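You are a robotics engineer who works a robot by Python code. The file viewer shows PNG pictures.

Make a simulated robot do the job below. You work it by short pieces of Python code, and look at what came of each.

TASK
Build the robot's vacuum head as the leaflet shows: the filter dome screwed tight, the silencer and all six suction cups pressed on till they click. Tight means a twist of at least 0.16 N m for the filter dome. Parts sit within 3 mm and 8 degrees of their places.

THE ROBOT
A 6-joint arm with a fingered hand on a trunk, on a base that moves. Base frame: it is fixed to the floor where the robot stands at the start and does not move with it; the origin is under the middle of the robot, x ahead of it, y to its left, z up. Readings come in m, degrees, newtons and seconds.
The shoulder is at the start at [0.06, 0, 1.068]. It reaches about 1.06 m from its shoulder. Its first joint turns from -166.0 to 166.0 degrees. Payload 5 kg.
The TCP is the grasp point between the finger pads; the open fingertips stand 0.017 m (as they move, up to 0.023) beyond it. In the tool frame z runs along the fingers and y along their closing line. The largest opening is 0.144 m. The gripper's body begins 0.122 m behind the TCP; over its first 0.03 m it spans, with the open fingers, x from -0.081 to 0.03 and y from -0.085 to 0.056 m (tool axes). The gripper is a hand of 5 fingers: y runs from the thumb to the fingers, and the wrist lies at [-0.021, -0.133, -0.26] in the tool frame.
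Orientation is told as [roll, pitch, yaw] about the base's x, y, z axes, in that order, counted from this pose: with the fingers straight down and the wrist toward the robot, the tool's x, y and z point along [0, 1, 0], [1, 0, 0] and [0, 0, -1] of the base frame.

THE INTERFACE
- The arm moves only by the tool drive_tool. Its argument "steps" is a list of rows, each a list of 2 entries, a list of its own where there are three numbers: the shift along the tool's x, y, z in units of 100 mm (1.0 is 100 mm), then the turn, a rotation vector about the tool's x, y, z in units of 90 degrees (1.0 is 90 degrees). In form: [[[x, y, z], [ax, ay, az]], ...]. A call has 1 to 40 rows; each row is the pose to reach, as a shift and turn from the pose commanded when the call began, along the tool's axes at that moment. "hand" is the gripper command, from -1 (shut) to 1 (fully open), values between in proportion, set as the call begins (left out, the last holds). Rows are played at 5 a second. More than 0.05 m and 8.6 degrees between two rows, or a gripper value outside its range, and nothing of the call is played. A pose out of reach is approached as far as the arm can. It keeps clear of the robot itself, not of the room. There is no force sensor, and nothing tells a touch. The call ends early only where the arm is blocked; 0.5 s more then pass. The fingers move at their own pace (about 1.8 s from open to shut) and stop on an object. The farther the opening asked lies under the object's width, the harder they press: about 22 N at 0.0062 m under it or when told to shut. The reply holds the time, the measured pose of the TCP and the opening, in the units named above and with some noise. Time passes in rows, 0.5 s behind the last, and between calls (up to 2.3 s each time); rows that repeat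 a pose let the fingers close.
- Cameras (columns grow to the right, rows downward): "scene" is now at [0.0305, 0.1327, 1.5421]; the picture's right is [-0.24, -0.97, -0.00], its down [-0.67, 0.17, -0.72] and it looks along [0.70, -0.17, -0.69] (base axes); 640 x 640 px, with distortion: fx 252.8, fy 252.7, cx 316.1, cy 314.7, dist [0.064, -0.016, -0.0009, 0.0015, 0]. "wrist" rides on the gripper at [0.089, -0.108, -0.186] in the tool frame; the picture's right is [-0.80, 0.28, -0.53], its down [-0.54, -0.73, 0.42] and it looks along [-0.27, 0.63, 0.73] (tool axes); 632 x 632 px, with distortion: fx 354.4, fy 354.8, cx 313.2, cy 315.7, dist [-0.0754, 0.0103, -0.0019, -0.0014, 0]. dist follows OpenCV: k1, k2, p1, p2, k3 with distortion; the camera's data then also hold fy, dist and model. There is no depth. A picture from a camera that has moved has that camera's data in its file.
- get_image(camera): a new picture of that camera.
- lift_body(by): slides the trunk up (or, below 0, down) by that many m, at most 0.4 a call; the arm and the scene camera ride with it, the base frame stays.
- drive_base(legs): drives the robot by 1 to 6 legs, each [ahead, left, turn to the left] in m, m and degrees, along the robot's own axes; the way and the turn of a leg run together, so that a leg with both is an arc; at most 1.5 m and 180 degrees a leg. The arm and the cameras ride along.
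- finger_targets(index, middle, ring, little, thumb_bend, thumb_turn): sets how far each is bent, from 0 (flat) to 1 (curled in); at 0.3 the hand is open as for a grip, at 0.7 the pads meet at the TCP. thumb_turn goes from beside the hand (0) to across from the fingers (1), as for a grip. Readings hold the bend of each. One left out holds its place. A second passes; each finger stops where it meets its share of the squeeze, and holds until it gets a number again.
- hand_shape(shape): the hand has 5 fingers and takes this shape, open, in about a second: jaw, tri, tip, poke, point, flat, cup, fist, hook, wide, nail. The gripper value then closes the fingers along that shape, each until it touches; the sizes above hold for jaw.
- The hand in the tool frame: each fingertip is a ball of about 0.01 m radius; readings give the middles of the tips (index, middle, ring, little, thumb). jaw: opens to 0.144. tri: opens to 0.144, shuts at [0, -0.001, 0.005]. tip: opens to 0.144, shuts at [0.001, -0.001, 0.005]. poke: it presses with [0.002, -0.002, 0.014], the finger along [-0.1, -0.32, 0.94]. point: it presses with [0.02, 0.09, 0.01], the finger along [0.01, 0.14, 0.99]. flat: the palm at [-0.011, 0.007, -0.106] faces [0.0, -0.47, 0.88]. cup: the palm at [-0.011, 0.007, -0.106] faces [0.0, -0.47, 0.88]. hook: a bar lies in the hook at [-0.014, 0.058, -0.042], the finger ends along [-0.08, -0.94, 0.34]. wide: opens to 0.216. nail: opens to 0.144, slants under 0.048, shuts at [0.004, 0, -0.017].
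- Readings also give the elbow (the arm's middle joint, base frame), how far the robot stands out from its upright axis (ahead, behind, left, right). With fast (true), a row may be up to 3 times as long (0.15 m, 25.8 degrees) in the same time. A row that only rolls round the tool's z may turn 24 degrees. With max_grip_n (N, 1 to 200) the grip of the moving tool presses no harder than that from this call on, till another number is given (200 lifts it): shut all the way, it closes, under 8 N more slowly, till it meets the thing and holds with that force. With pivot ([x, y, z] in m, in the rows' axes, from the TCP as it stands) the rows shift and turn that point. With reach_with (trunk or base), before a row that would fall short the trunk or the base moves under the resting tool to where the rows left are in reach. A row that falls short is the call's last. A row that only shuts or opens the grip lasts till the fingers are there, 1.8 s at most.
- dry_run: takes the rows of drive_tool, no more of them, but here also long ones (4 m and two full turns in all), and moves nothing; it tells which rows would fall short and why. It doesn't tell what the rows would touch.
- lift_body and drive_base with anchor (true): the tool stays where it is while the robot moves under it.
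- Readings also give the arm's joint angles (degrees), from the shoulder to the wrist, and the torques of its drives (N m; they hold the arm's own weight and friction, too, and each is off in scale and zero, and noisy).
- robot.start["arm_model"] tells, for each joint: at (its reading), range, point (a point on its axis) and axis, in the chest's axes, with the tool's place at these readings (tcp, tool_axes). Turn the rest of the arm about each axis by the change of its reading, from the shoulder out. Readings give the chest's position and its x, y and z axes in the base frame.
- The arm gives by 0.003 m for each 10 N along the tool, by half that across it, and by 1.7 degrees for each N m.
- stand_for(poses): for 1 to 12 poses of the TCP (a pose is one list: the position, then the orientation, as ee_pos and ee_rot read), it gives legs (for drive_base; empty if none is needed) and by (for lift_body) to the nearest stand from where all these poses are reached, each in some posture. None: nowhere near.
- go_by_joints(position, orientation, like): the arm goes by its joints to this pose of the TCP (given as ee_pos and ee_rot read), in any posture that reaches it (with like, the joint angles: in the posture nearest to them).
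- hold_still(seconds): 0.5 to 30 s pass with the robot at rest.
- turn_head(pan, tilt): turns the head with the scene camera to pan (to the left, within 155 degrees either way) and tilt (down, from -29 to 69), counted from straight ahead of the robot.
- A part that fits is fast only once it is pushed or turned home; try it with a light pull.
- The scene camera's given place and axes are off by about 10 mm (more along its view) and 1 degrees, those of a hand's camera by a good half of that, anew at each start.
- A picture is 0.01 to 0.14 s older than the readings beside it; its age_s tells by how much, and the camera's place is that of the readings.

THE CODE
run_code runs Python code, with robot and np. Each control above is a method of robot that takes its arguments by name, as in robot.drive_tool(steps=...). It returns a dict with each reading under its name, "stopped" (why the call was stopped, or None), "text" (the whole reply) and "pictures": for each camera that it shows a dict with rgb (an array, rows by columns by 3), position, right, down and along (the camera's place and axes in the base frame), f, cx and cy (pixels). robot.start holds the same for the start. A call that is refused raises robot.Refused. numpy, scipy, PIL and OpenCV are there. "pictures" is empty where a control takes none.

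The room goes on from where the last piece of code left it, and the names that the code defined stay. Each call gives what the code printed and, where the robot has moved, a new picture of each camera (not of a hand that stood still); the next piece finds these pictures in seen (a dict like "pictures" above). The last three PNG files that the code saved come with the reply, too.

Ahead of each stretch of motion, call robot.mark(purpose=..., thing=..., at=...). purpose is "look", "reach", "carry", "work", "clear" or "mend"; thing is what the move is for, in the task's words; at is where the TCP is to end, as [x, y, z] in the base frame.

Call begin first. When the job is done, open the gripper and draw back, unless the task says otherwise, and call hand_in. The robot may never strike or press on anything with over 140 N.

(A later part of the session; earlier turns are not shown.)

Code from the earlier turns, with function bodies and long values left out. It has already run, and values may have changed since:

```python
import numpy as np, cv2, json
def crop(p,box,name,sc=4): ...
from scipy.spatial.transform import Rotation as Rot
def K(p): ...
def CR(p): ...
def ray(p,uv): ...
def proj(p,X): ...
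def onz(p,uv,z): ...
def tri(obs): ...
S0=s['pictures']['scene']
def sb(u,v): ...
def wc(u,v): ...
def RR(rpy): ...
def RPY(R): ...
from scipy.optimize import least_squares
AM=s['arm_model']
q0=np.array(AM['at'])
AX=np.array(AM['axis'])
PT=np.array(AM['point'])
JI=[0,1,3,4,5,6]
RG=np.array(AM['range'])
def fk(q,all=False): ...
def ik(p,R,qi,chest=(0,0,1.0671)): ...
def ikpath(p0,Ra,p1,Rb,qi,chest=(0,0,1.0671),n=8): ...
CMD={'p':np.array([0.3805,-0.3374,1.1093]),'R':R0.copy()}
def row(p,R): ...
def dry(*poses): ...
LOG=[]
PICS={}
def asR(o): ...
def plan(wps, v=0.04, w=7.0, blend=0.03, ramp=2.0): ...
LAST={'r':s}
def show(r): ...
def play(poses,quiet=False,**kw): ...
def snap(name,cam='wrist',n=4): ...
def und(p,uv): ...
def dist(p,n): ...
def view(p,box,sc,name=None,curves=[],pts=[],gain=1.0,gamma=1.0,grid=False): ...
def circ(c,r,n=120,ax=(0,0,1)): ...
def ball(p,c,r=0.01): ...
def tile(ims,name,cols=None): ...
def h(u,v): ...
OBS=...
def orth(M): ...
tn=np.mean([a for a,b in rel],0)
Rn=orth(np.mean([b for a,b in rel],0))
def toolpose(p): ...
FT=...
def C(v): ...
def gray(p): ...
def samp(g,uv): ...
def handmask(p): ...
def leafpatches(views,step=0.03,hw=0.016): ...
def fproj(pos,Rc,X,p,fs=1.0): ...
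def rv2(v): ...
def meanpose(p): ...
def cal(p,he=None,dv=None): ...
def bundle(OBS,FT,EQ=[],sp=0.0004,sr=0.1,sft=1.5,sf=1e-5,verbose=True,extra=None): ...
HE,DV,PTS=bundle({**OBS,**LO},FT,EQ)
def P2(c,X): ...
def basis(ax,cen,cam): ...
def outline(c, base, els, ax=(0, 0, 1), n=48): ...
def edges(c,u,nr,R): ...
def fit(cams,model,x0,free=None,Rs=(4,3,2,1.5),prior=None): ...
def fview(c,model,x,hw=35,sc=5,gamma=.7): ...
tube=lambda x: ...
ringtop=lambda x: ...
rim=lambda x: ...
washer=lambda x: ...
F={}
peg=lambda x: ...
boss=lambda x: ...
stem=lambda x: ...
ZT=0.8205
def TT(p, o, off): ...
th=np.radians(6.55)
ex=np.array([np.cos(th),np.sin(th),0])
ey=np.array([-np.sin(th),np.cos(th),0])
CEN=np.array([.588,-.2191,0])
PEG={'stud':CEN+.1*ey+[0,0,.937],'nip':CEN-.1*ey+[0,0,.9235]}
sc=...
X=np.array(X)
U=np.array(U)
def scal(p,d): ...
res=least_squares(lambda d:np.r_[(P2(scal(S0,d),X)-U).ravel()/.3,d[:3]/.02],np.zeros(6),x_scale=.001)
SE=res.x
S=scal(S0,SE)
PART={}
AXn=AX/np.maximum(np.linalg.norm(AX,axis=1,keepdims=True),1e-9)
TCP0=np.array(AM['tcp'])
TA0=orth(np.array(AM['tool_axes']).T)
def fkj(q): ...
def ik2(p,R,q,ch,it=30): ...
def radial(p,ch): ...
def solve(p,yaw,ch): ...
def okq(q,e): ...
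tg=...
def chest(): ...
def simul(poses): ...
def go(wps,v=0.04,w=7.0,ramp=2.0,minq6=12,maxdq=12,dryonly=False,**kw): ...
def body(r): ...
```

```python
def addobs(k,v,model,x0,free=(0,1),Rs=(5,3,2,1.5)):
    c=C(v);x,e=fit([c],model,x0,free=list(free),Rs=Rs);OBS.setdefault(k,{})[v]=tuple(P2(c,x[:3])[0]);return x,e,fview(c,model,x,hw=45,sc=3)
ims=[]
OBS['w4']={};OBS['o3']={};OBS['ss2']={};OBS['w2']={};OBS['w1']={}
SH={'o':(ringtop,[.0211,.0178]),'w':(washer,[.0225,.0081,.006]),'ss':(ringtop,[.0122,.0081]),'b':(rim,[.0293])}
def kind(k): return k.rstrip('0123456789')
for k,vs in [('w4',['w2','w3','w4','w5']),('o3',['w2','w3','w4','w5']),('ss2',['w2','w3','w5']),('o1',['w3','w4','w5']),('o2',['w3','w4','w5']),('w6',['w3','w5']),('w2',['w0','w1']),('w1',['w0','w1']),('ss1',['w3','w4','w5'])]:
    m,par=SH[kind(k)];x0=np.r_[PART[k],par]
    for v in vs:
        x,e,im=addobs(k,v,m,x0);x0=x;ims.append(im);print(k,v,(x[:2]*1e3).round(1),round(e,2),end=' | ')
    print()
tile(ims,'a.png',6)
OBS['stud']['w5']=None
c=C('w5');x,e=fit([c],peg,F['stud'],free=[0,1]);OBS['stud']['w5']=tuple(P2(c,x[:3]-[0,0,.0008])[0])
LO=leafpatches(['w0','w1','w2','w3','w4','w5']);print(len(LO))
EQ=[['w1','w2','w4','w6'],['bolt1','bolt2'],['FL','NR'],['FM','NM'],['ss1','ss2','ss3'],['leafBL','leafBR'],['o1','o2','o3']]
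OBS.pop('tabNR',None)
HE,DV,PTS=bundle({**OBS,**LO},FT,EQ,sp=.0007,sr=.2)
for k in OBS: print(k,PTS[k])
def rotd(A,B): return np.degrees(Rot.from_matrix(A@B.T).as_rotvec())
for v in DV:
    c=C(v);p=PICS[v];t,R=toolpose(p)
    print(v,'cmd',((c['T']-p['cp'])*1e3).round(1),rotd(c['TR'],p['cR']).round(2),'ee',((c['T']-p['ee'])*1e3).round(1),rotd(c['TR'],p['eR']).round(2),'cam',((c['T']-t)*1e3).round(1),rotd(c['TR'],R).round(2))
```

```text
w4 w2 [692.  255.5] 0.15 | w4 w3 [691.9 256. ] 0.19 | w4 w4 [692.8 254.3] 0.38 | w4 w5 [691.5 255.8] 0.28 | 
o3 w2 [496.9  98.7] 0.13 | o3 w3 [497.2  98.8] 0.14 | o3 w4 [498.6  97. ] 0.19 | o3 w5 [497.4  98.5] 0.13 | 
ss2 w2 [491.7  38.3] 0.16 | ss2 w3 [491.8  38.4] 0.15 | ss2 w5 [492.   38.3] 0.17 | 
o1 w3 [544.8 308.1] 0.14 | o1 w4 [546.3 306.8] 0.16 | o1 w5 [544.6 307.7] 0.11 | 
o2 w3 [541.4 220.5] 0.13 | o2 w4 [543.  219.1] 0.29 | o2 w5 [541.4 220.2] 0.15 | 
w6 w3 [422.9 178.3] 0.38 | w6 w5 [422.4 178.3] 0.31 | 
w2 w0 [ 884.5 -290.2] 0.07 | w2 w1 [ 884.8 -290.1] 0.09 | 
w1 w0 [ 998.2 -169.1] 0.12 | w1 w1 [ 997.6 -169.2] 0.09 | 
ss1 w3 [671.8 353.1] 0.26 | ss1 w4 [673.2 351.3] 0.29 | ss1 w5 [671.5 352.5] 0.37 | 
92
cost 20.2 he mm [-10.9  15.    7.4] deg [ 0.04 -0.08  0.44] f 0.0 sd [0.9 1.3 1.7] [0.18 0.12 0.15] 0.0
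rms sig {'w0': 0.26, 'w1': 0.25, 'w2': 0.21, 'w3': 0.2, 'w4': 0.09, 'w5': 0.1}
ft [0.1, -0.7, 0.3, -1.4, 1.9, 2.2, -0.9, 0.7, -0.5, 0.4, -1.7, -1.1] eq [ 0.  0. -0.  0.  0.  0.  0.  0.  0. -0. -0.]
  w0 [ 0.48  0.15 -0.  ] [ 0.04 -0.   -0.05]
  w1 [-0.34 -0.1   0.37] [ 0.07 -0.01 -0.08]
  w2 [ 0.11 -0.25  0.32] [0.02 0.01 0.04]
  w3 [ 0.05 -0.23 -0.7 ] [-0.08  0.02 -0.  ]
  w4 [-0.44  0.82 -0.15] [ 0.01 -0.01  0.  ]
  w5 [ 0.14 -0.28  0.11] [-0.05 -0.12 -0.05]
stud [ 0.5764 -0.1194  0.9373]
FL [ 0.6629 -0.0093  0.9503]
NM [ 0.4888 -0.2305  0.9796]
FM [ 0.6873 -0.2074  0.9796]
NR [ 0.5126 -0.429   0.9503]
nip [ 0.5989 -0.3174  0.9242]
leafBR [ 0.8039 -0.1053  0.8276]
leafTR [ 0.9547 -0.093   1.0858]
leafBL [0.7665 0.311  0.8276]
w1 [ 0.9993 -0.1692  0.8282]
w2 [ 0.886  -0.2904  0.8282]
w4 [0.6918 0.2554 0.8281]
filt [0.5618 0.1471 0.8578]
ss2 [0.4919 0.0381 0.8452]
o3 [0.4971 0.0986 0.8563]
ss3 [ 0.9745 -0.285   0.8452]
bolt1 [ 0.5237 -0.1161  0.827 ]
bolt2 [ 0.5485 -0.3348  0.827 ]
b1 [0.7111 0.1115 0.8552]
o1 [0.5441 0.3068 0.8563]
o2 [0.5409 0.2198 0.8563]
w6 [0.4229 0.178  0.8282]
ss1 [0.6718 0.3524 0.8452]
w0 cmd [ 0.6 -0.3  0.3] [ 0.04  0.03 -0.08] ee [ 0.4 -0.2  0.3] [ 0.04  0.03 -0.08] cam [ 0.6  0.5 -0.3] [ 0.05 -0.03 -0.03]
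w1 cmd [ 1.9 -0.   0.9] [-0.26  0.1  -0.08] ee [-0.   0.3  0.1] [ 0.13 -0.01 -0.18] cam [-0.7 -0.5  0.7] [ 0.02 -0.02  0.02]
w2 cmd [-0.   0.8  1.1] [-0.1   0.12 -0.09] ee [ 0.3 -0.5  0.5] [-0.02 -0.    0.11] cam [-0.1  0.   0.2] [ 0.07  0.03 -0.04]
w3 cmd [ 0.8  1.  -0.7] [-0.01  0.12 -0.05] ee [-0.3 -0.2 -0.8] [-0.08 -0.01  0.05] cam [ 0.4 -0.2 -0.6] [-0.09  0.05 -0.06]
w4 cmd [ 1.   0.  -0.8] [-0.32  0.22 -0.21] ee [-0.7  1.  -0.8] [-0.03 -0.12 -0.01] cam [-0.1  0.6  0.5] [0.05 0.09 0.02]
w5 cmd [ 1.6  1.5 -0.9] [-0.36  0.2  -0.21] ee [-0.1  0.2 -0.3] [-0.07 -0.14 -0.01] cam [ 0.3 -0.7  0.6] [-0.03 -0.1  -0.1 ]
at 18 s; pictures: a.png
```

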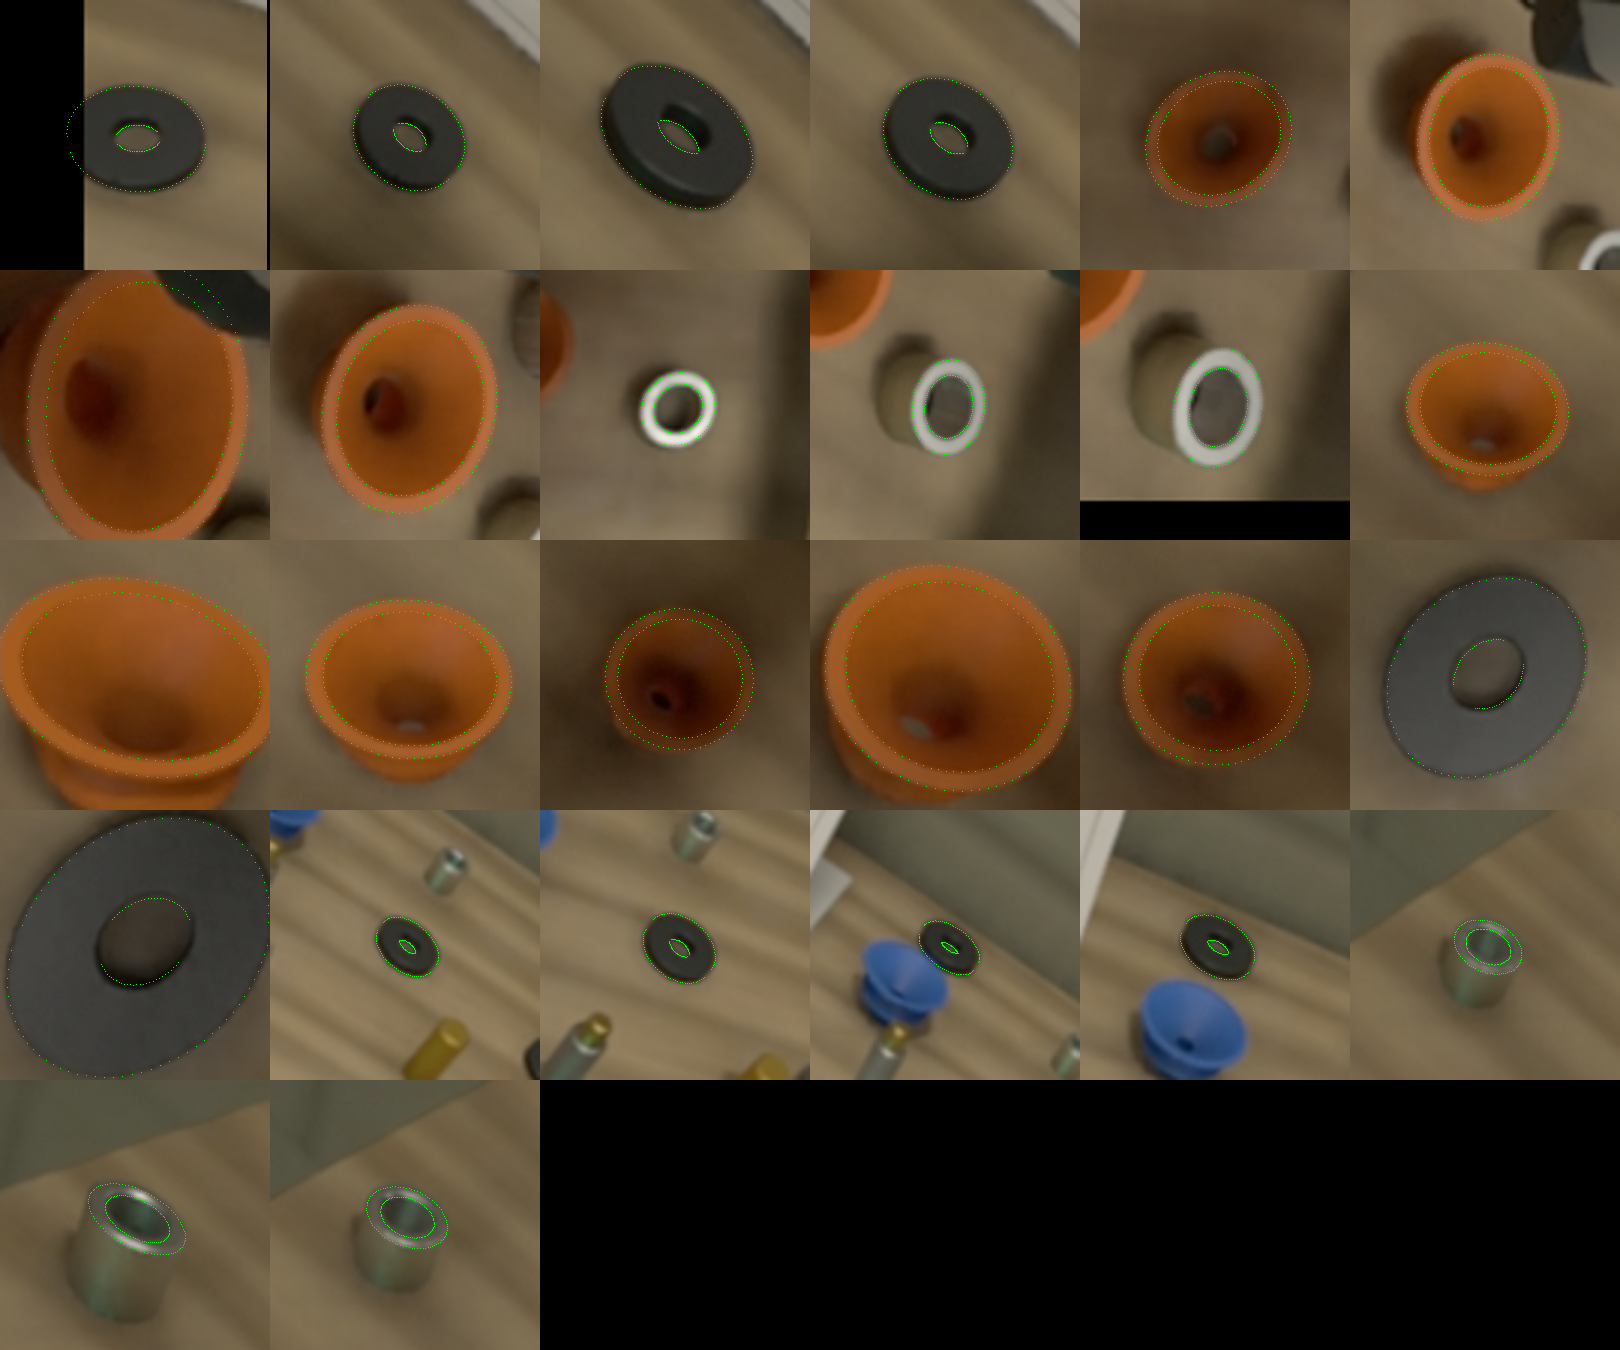

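```python
ZT=0.8213
def sync(a=0.8):
    r=LAST['r'];p=dict(r['pictures']['wrist']) if r.get('pictures') and 'wrist' in r['pictures'] else robot.get_image(camera='wrist')['pictures']['wrist']
    p['ee']=np.array(r['ee_pos']);p['eR']=RR(r['ee_rot']);t,R=meanpose(p)
    CMD['p']=CMD['p']+a*(t-CMD['p']);CMD['R']=rv2(a*Rot.from_matrix(R@CMD['R'].T).as_rotvec())@CMD['R']
sync()
for k in ['w1','w2','w4','w6','o1','o2','o3','ss1','ss2','ss3','b1']: PART[k]=PTS[k].copy()
c=C('w5');x,e=fit([c],ringtop,[.5424,.061,ZT+.0365,.0126,.0064],free=[0,1]);print(x,e);PART['filt']=x[:3]
fview(c,ringtop,x).save('b.png')
g=TT([*x[:2],ZT+.026],(0,0,45),[0,.0008,.005])
robot.mark(purpose='reach',thing='filter',at=list(g))
def hv(w): return w/0.072-1
r=go([(np.r_[g[:2],.925],(0,0,45)),(np.r_[g[:2],.895],None,.02)],v=.03,hand=hv(.043))
sync();p=snap('w6');c=C('w6');print(r['fingertips'])
x,e=fit([c],ringtop,x,free=[0,1]);print(x,e)
tp=c['T']+p['tips']@c['TR'].T
view(c,(180,300,440,560),4,'a.png',curves=[outline(c,*ringtop(x),n=120)[0]]+[ball(c,t) for t in tp],gamma=.6,grid=True)
```

```text
[0.54   0.0611 0.8578 0.0126 0.0064] 0.2670861798530829
t 19.7 pos [0.5394 0.0589 0.8959] rot [0.0, 0.1, 45.1] | err mm [-0.  -1.6  0.9] deg [-0.07  0.07  0.1 ] | w 0.0413 stopped None
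   q [-8.6, 6.4, 0.0, 109.0, 22.9, 45.1, -70.7] tq [0.22, -22.8, 0.97, -17.53, 1.3, -0.43, 0.03] base [-0.0596, -0.1198, 0.1] chest z 0.9512
[[0.0128, 0.0321, 0.0059], [-0.0122, 0.0323, 0.0065], [-0.0347, -0.0098, -0.0778], [-0.0515, -0.0122, -0.0885], [0.0003, -0.0328, 0.004]]
[0.5395 0.0605 0.8578 0.0126 0.0064] 0.45811629802632714
at 20 s; pictures: scene, wrist, b.png, a.png
```

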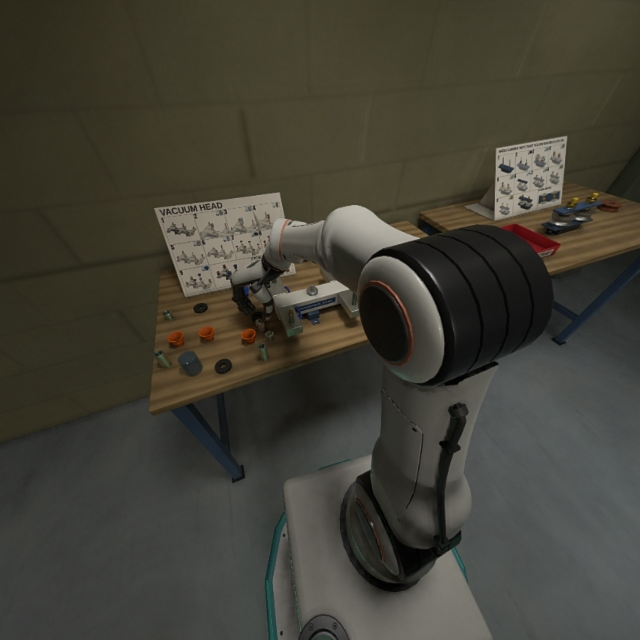

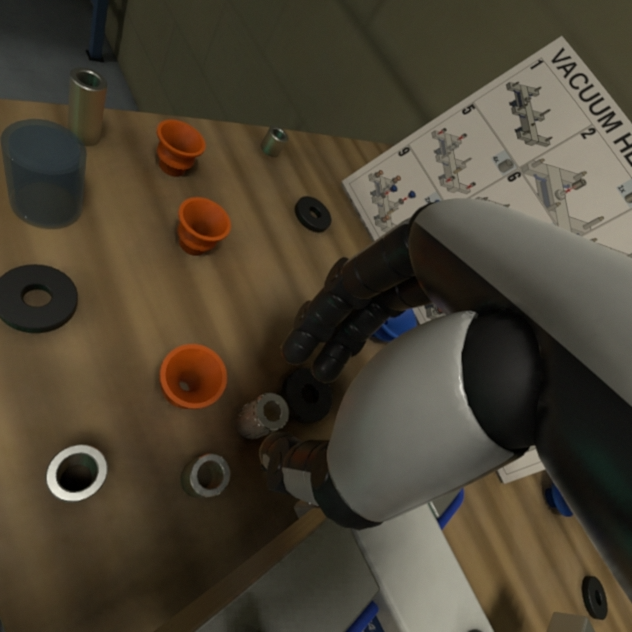

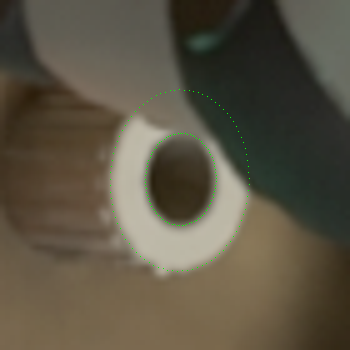

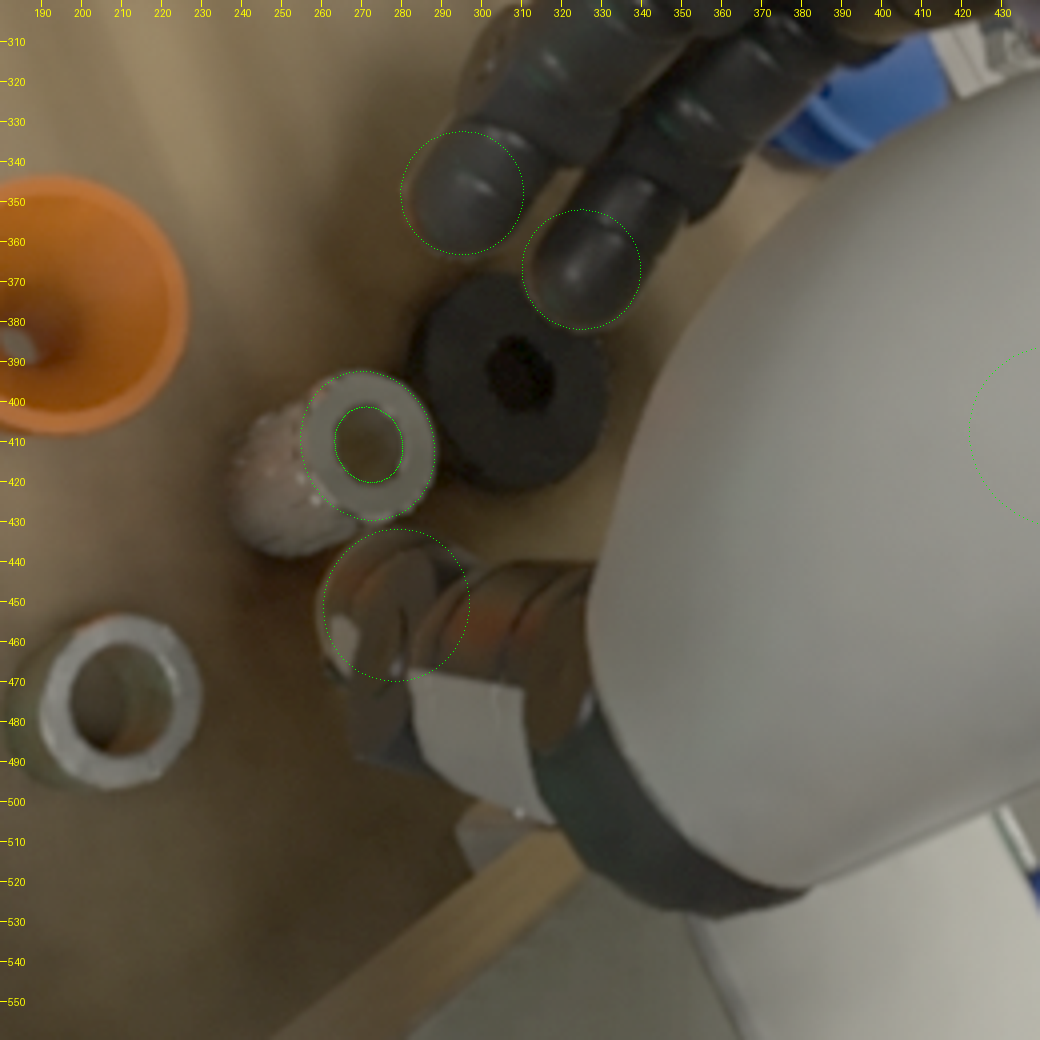

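```python
PART['filt']=x[:3].copy()
g=TT([*x[:2],ZT+.026],(0,0,45),[0,.0008,.005])
r=go([(g,(0,0,45),.01)])
sync();p=snap('w7');c=C('w7')
x,e=fit([c],ringtop,x,free=[0,1]);print(x,e,c['TR'].T@(x[:3]-c['T']))
tp=c['T']+p['tips']@c['TR'].T
view(c,(220,310,400,490),5,'a.png',curves=[outline(c,*ringtop(x),n=120)[0]]+[ball(c,t) for t in tp],gamma=.6,grid=True)
```

```text
t 21.4 pos [0.5391 0.0596 0.8524] rot [0.0, 0.2, 45.1] | err mm [ 0.2 -0.3  0.1] deg [-0.14  0.14  0.1 ] | w 0.0413 stopped None
   q [-8.6, 9.2, 0.0, 112.4, 29.5, 39.3, -75.1] tq [0.51, -22.78, 1.28, -16.15, 1.43, -0.28, -0.09] base [-0.0596, -0.1198, 0.1] chest z 0.9511
[0.5397 0.0606 0.8578 0.0126 0.0064] 0.2914631755907479 [-0.0004  0.001  -0.0062]
at 21 s; pictures: scene, wrist, a.png
```

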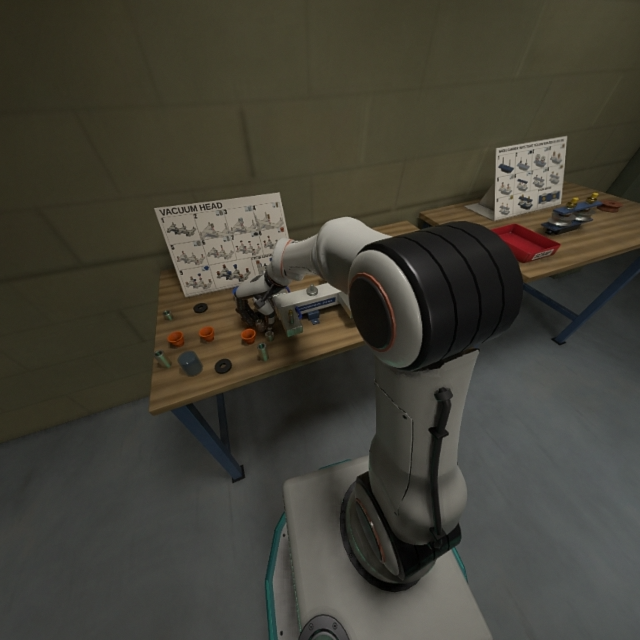

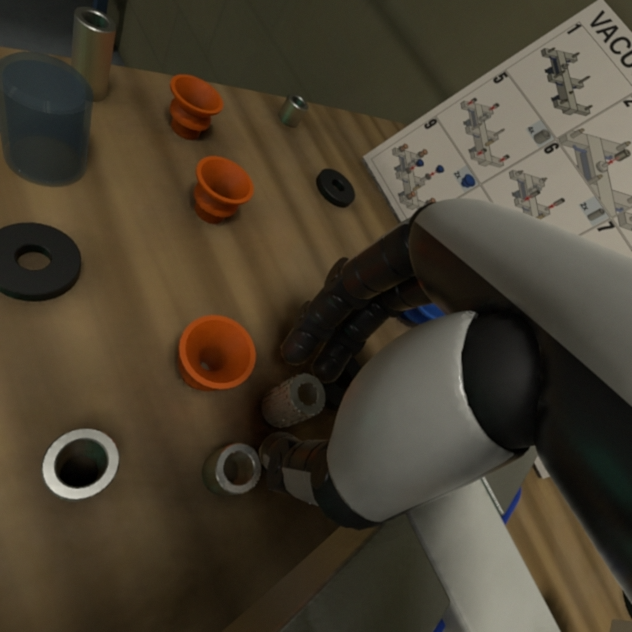

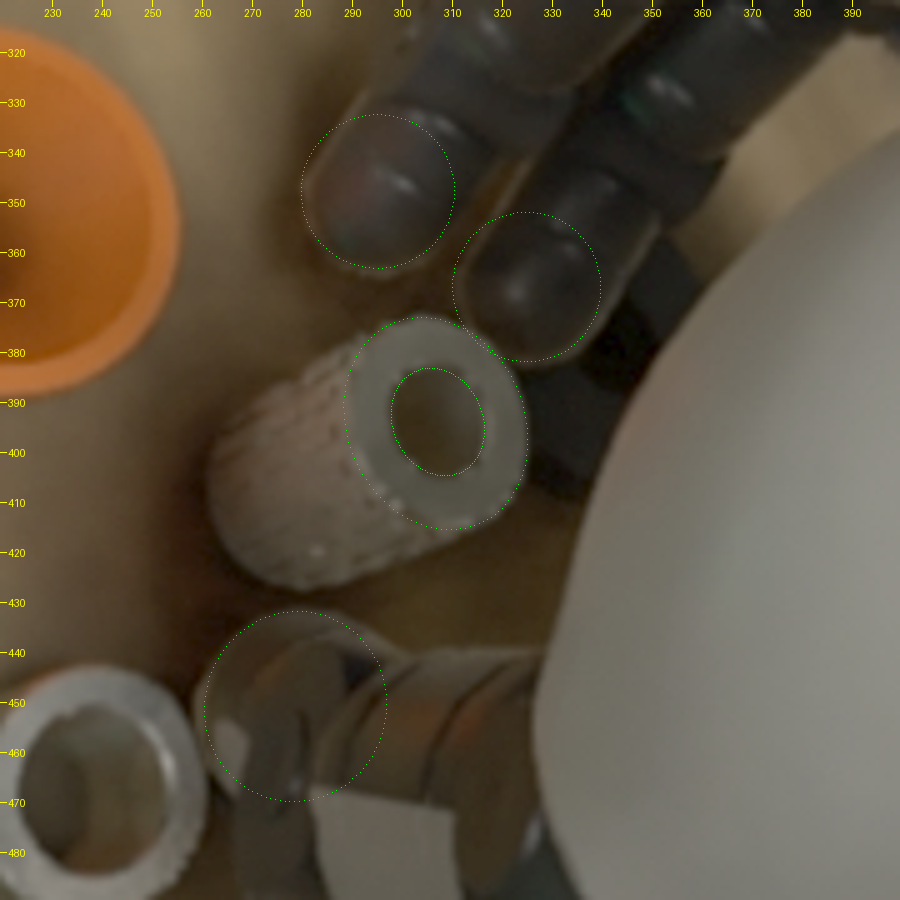

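```python
def grip(hand,n=1,**kw):
    r=play([(CMD['p'].copy(),CMD['R'].copy())]*n,hand=hand,**kw);print('   tips',[r['fingertips'][i] for i in (0,1,4)]);return r
r=grip(-1,max_grip_n=8)
p=snap('w8');c=C('w8')
x2,e=fit([c],ringtop,x,free=[0,1]);print(x2,e,c['TR'].T@(x2[:3]-c['T']))
tp=c['T']+p['tips']@c['TR'].T
view(c,(220,310,400,490),5,'a.png',curves=[outline(c,*tube(np.r_[x2,.036]),n=120)[0]]+[ball(c,t) for t in tp],gamma=.6,grid=True)
```

```text
t 23.1 pos [0.5393 0.0591 0.8527] rot [0.0, 0.2, 45.1] | err mm [ 0.5 -1.   1. ] deg [-0.03  0.02  0.1 ] | w 0.0148 stopped None
   q [-8.6, 9.1, 0.0, 112.4, 29.5, 39.3, -75.2] tq [0.57, -22.55, 1.67, -17.07, 1.27, -0.27, -0.03] base [-0.0596, -0.1198, 0.1] chest z 0.9511
   tips [[0.0128, 0.0166, 0.0069], [-0.0124, 0.0157, 0.0051], [-0.0006, -0.0207, 0.005]]
[0.5393 0.0596 0.8578 0.0126 0.0064] 0.2741678116419807 [-0.0003  0.0002 -0.0059]
at 23 s; pictures: scene, wrist, a.png
```

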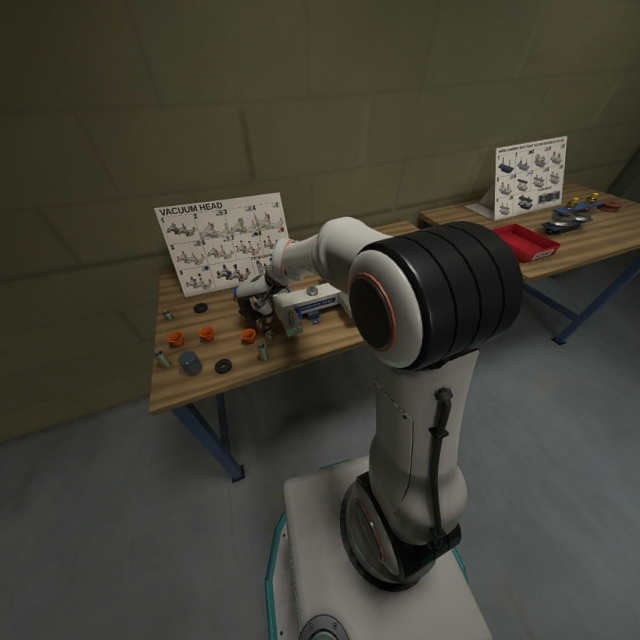

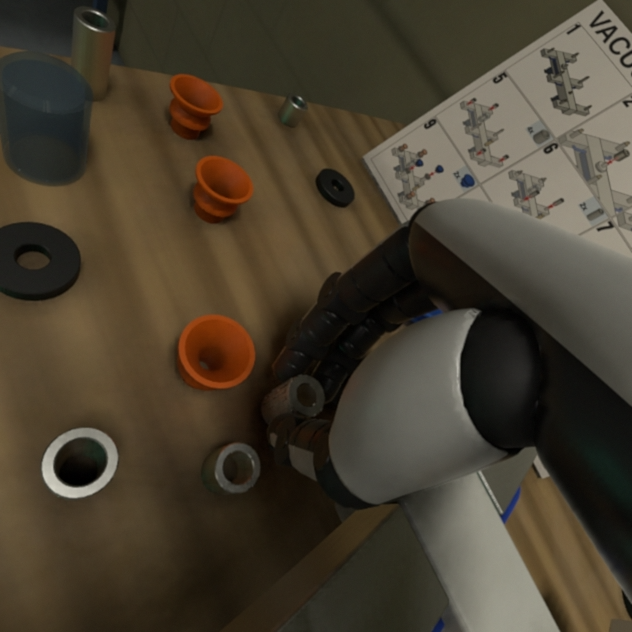

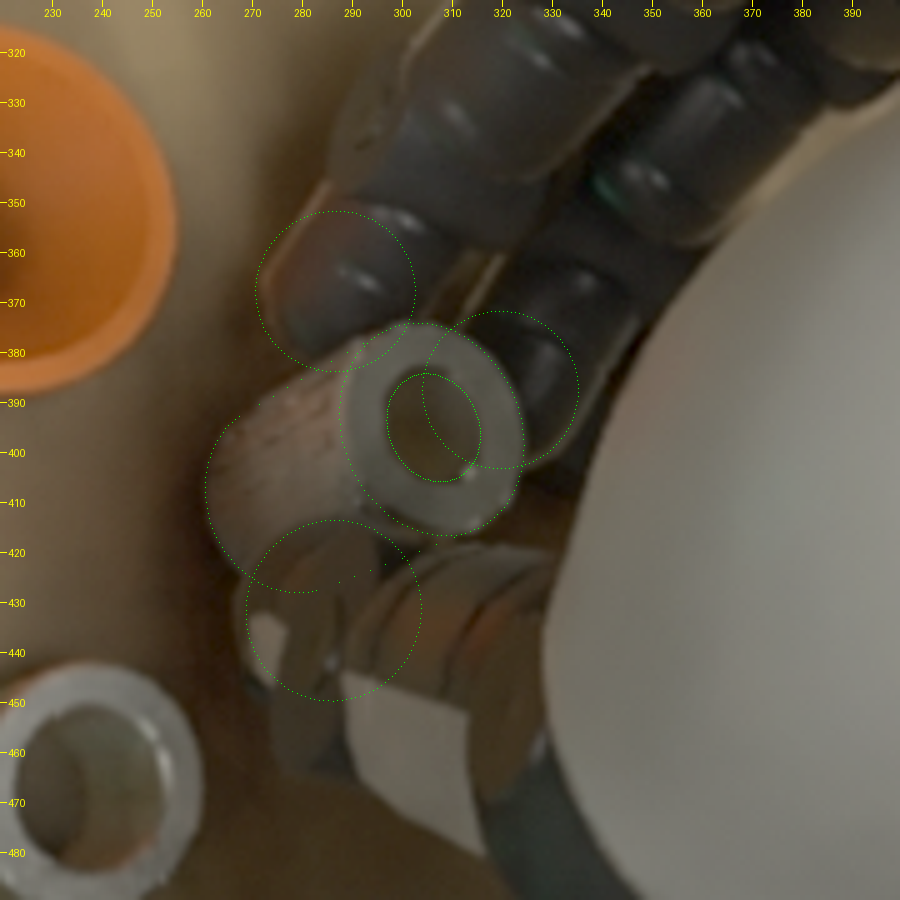

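```python
def ctool(p):
    q=dict(p);q['raw']=p.get('raw',p);q['position']=tn+HE[:3];q['right'],q['down'],q['along']=(rv2(HE[3:])@Rn).T;return q
def up(x): return np.array([x[-2],x[-1],-1.])/np.linalg.norm([x[-2],x[-1],1.])
# held models: x = X,Y,Z(top centre, tool frame), ro, ri, h, tx, ty
htube=lambda x:(x[:3],[('c',0,x[3]),('c',0,x[4]),('s',0,-x[5],x[3],(1,-1)),('c',-x[5],x[3],-80,80)],up(x))
H0=np.r_[c['TR'].T@(x2[:3]-c['T']),.0126,.0064,.036,0,0]
PEG['stud']=PTS['stud'].copy()
robot.mark(purpose='carry',thing='filter',at=[*PEG['stud'][:2],.948])
sync()
r=go([(CMD['p']+[0,0,.04],None,.02),(CMD['p']+[0,0,.13],(0,0,40)),(np.r_[PEG['stud'][:2],1.0],(0,0,20))],v=.035)
sync();p=snap('w9');c=C('w9');ct=ctool(p);print(r['fingertips'])
H,e=fit([ct],htube,H0,free=[0,1,6,7],prior=[.01,.01,.1,.1]);print(H0,H,e)
view(c,(200,330,380,510),5,'a.png',curves=[outline(ct,*htube(H),n=120)[0],(outline(c,*peg(np.r_[PEG['stud'],.0057,.02]),n=120)[0],'red'),(outline(c,*boss(np.r_[PEG['stud'][:2],.9145,.0187,.0084]),n=120)[0],'red')],gamma=.7,grid=True)
```

```text
t 26.1 pos [ 0.5762 -0.1218  0.9997] rot [0.0, -0.2, 20.3] | err mm [-0.2 -2.4 -0.3] deg [ 0.07 -0.19  0.3 ] | w 0.0152 stopped None
   q [8.6, 2.1, 0.0, 99.3, 8.8, 55.2, -54.7] tq [0.61, -22.06, 1.15, -18.73, 1.23, -0.97, 0.03] base [-0.0596, -0.1198, 0.1] chest z 0.951
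[[0.0129, 0.0159, 0.0058], [-0.0126, 0.0174, 0.0059], [-0.0349, -0.0067, -0.0938], [-0.0519, -0.0076, -0.0992], [-0.0006, -0.0207, 0.005]]
[-0.0003  0.0002 -0.0059  0.0126  0.0064  0.036   0.      0.    ] [-0.0007  0.001  -0.0059  0.0126  0.0064  0.036  -0.0076  0.0319] 0.3240252017436897
at 26 s; pictures: scene, wrist, a.png
```

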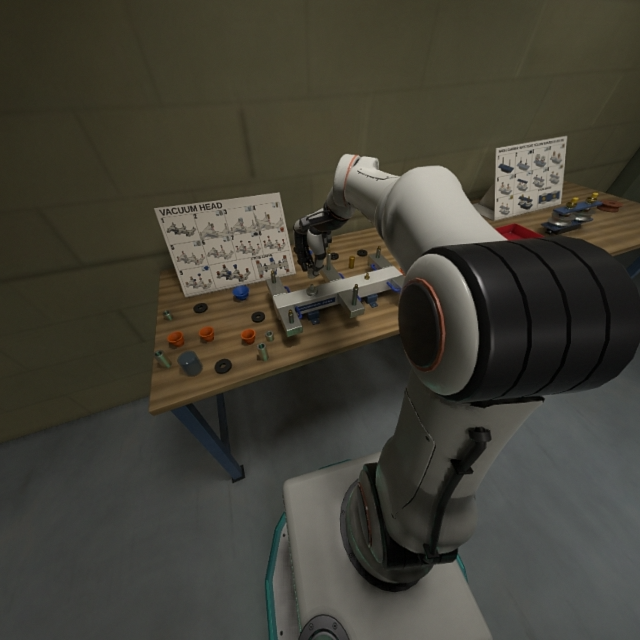

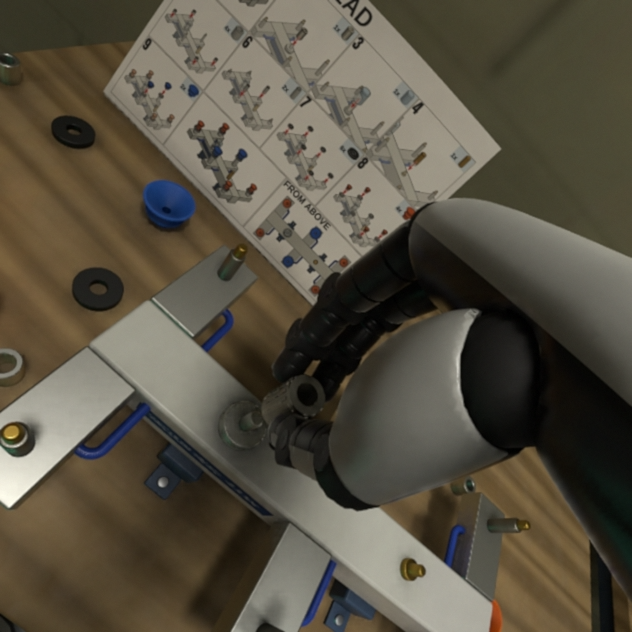

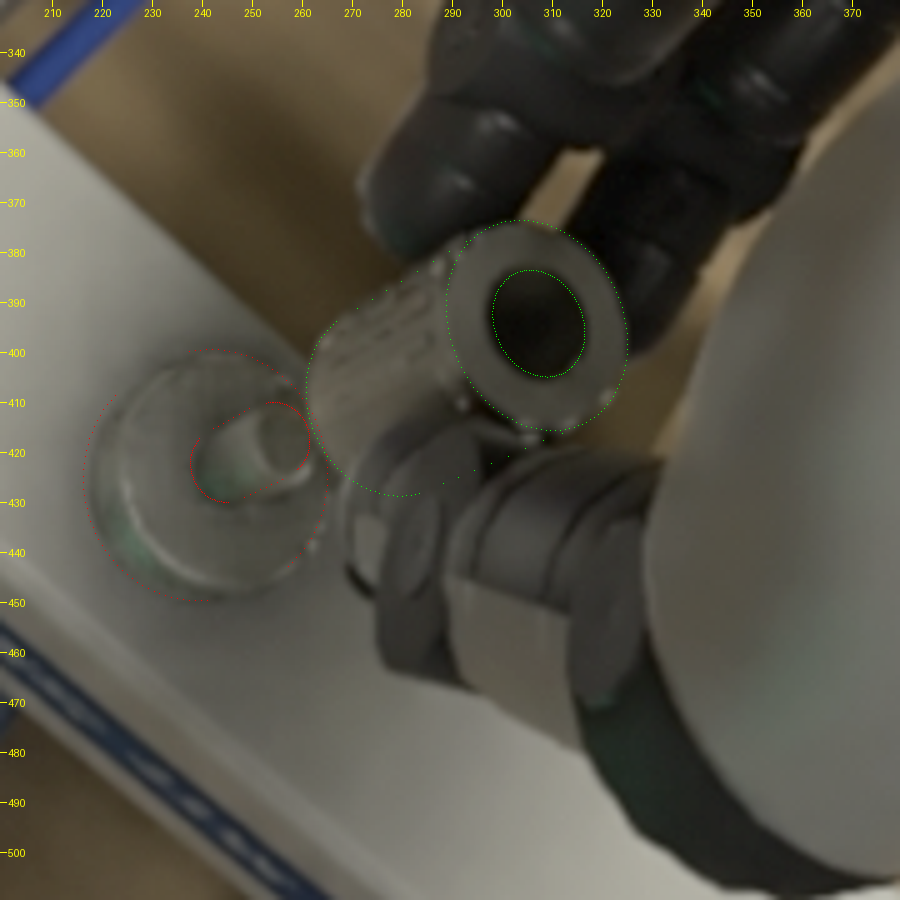

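```python
studm=lambda x:(x[:3],[('s',-.002,-.019,.0056),('c',-.02,.0056,-70,70),('c',-.0225,.0184,100,260),('c',-.031,.0184,-70,70)])
xs,e=fit([c],studm,PEG['stud'],free=[0,1],Rs=(2,1.5,1.5));print(xs,PEG['stud'],e)
def upright(R,axis):  # smallest turn of R that makes the tool-frame axis vertical
    a=R@axis;v=np.cross(a,[0,0,1.]);n=np.linalg.norm(v)
    return rv2(v/n*np.arcsin(n))@R if n>1e-9 else R
def placepose(bot,axis,target,R=None):
    R=upright(CMD['R'] if R is None else R,axis);return np.array(target)-R@bot,R
bot=H[:3]-up(H)*.036
pp,R=placepose(bot,up(H),xs+[0,0,.003]);print(pp,RPY(R))
r=go([(pp+[0,0,.012],R,.012),(pp,R,.006)])
sync();p=snap('w10');c=C('w10');ct=ctool(p)
H,e=fit([ct],htube,H,free=[0,1,6,7],prior=[.01,.01,.1,.1],Rs=(2,1.5));print(H,e);bot=H[:3]-up(H)*.036
bossm=lambda x:(x[:3],[('c',-.0225,.0184,70,130),('c',-.0225,.0184,230,290),('c',-.031,.0184,-70,70)])
xs2,e=fit([c],bossm,xs,free=[0,1],Rs=(2,1.5,1.5));print(xs2,e,'bottom',c['T']+c['TR']@bot)
view(c,(200,330,380,510),5,'a.png',curves=[outline(ct,*htube(H),n=120)[0],(outline(c,*studm(xs2),n=120)[0],'red')],gamma=.7,grid=True)
```

```text
[ 0.5758 -0.1202  0.9373] [ 0.5764 -0.1194  0.9373] 0.20183385344099358
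[ 0.5748 -0.1199  0.9704] [-0.4337 -1.8247 20.175 ]
t 27.6 pos [ 0.5758 -0.1188  0.9715] rot [-0.5, -1.8, 19.9] | err mm [1.  1.1 1.1] deg [-0.07  0.   -0.28] | w 0.0152 stopped None
   q [8.4, 1.3, 0.0, 104.8, 13.5, 48.1, -55.9] tq [0.37, -21.38, 1.36, -17.7, 1.27, -0.99, 0.03] base [-0.0596, -0.1198, 0.1] chest z 0.9509
[-0.      0.0004 -0.0059  0.0126  0.0064  0.036   0.0237  0.0206] 0.27068129232852134
[ 0.5767 -0.1197  0.9373] 0.10945644093343973 bottom [ 0.5758 -0.1197  0.9406]
at 28 s; pictures: scene, wrist, a.png
```

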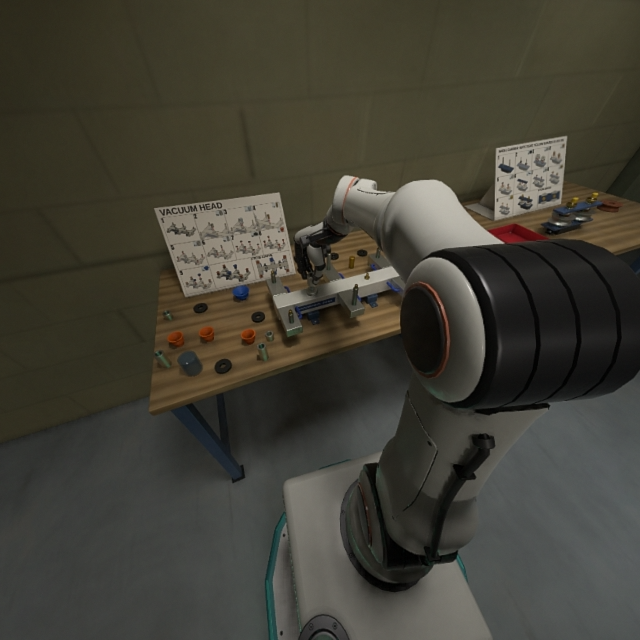

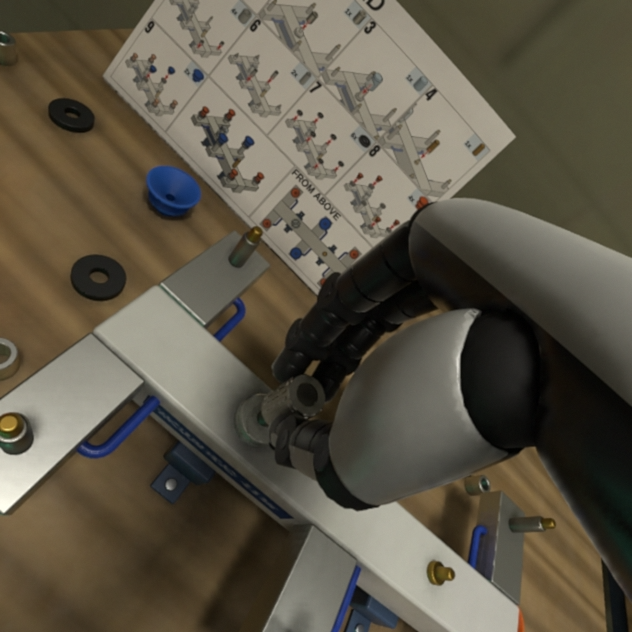

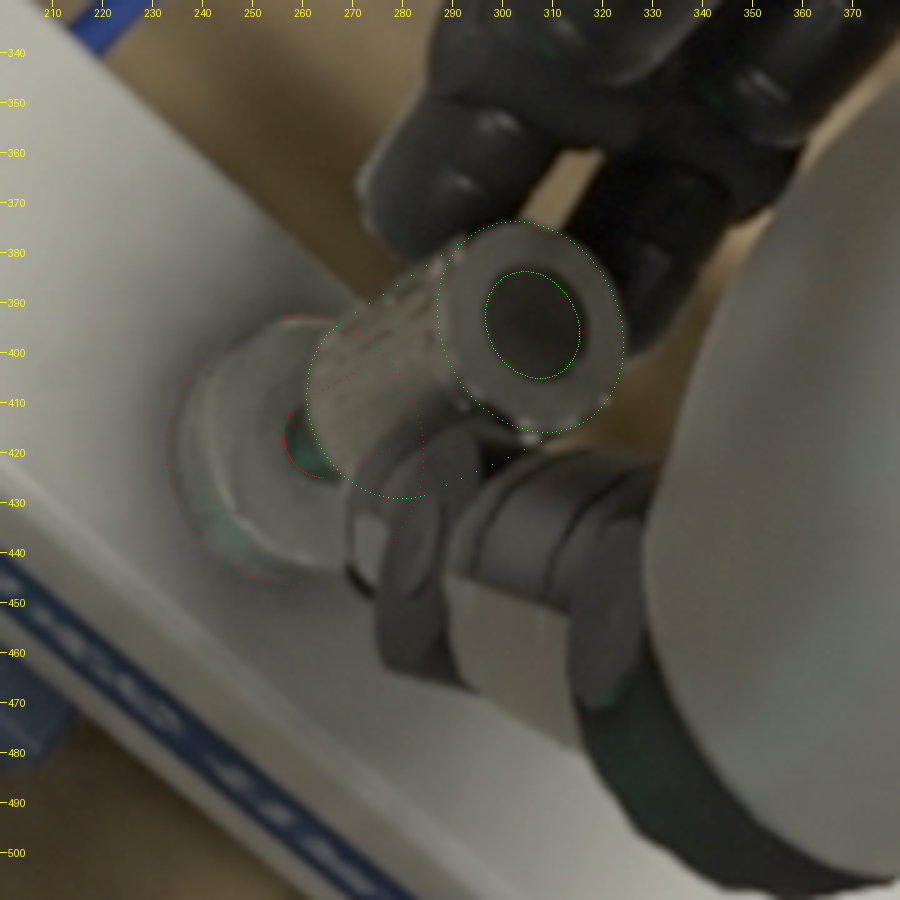

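```python
u,nr=outline(ct,*htube(H));e_,w_=edges(ct,u,nr,2)
print(((e_-u)*nr).sum(1).round(1)[:96].reshape(-1,24));print(w_.round(1)[:96].reshape(-1,24))
Hn,e=fit([ct],htube,H,free=[0,1,6,7],prior=[.01,.01,.1,.1],Rs=(3,2,1.5,1.5));print(Hn,e)
im=view(c,(250,360,340,440),10,None,curves=[outline(ct,*htube(Hn),n=120)[0],(e_[w_>0],'red')],gamma=.6,grid=True);im.save('a.png')
```

```text
[[-1.3  0.1  0.3  1.5  1.3  1.2  0.2 -0.6  0.1  0.3  0.   0.6  1.1 -0.5 -0.9  0.6 -0.3 -0.  -0.2 -0.6 -0.9 -0.6 -0.6 -0.7]
 [-1.  -0.8 -1.  -0.9 -0.5 -0.   0.1 -0.5  0.7 -0.   0.3  0.4  0.4  1.2 -1.7 -0.1 -0.4 -0.2 -0.8 -0.8  2.  -0.9  1.   2. ]
 [-0.4 -0.3 -0.2 -0.2 -0.4 -0.4 -0.6 -0.7 -0.8 -1.  -1.  -1.  -1.3 -1.  -0.3 -0.7 -1.6 -1.7 -1.7 -1.8 -1.8 -1.9 -1.9 -1.8]
 [-2.  -1.8 -1.8 -1.9 -2.  -1.8 -1.5 -1.3 -1.3 -1.3 -1.2 -1.1 -1.1 -0.8 -0.8 -0.3 -0.2 -0.2 -0.3 -0.2 -0.2 -0.1 -0.2  0. ]]
[[0.6 1.  1.  1.  1.  1.  1.  1.  1.  1.  1.  1.  1.  1.  1.  0.8 0.4 0.9 1.  1.  1.  1.  1.  1. ]
 [1.  1.  1.  1.  1.  1.  1.  1.  1.  1.  1.  1.  1.  1.  1.  1.  1.  0.9 0.8 1.  0.  1.  0.6 0. ]
 [1.  1.  1.  1.  1.  1.  1.  1.  1.  1.  1.  1.  1.  1.  1.  1.  1.  1.  1.  1.  1.  0.  1.  1. ]
 [0.  1.  1.  0.  0.  1.  1.  1.  1.  1.  1.  1.  1.  1.  1.  1.  1.  1.  1.  1.  1.  1.  1.  1. ]]
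[ 0.0001  0.0004 -0.0059  0.0126  0.0064  0.036   0.0256  0.0223] 0.33539688718980915
at 28 s; pictures: a.png
```

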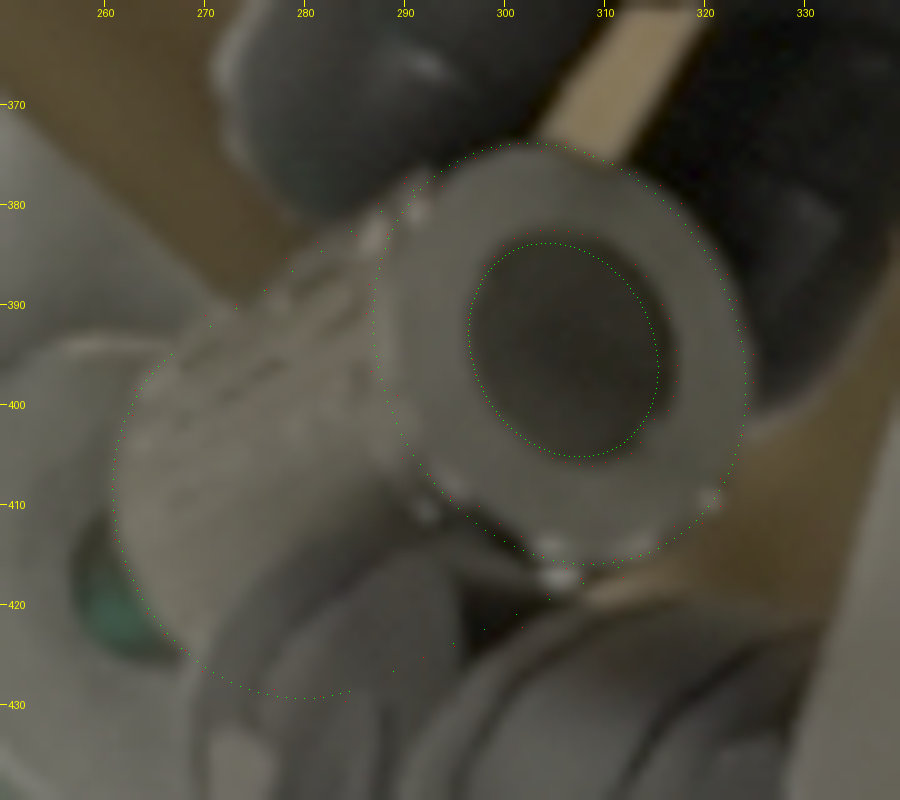

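```python
H,e=fit([ct],htube,H,free=[0,1,3,4,6,7],prior=[.01,.01,.01,.01,.1,.1],Rs=(3,2,1.5,1.5));print(H,e)
bot=H[:3]-up(H)*.036;b=c['T']+c['TR']@bot;print(b,xs2)
d=np.r_[(xs2-b)[:2],0]
r=go([(CMD['p']+d+[0,0,-.002],None,.003),(CMD['p']+d+[0,0,-(b[2]-.9180)],None,.004)],ramp=1)
p=snap('w11');c=C('w11');ct=ctool(p)
H2,e=fit([ct],htube,H,free=[0,1,2,6,7],prior=[.01,.01,.01,.1,.1],Rs=(3,2,1.5));print(H2,e,'bottom',c['T']+c['TR']@(H2[:3]-up(H2)*.036))
view(c,(200,330,380,510),5,'a.png',curves=[outline(ct,*htube(H),n=120)[0],(outline(c,*studm(xs2),n=120)[0],'red')],gamma=.7,grid=True)
```

```text
[-0.0004  0.0009 -0.0059  0.0127  0.0071  0.036   0.009   0.0355] 0.21934230480753106
[ 0.5757 -0.1196  0.9406] [ 0.5767 -0.1197  0.9373]
t 29.3 pos [ 0.5752 -0.119   0.9492] rot [-0.6, -1.8, 19.9] | err mm [-0.6  0.1  1.2] deg [-0.09 -0.04 -0.04] | w 0.0151 stopped None
   q [8.4, 2.2, 0.0, 107.1, 16.1, 44.8, -57.1] tq [0.34, -19.54, 1.13, -16.69, 1.27, -0.66, -0.04] base [-0.0596, -0.1198, 0.1] chest z 0.951
[-0.0007  0.0012 -0.0058  0.0127  0.0071  0.036   0.0285  0.0249] 0.267633925793144 bottom [ 0.577  -0.1209  0.9188]
at 29 s; pictures: scene, wrist, a.png
```

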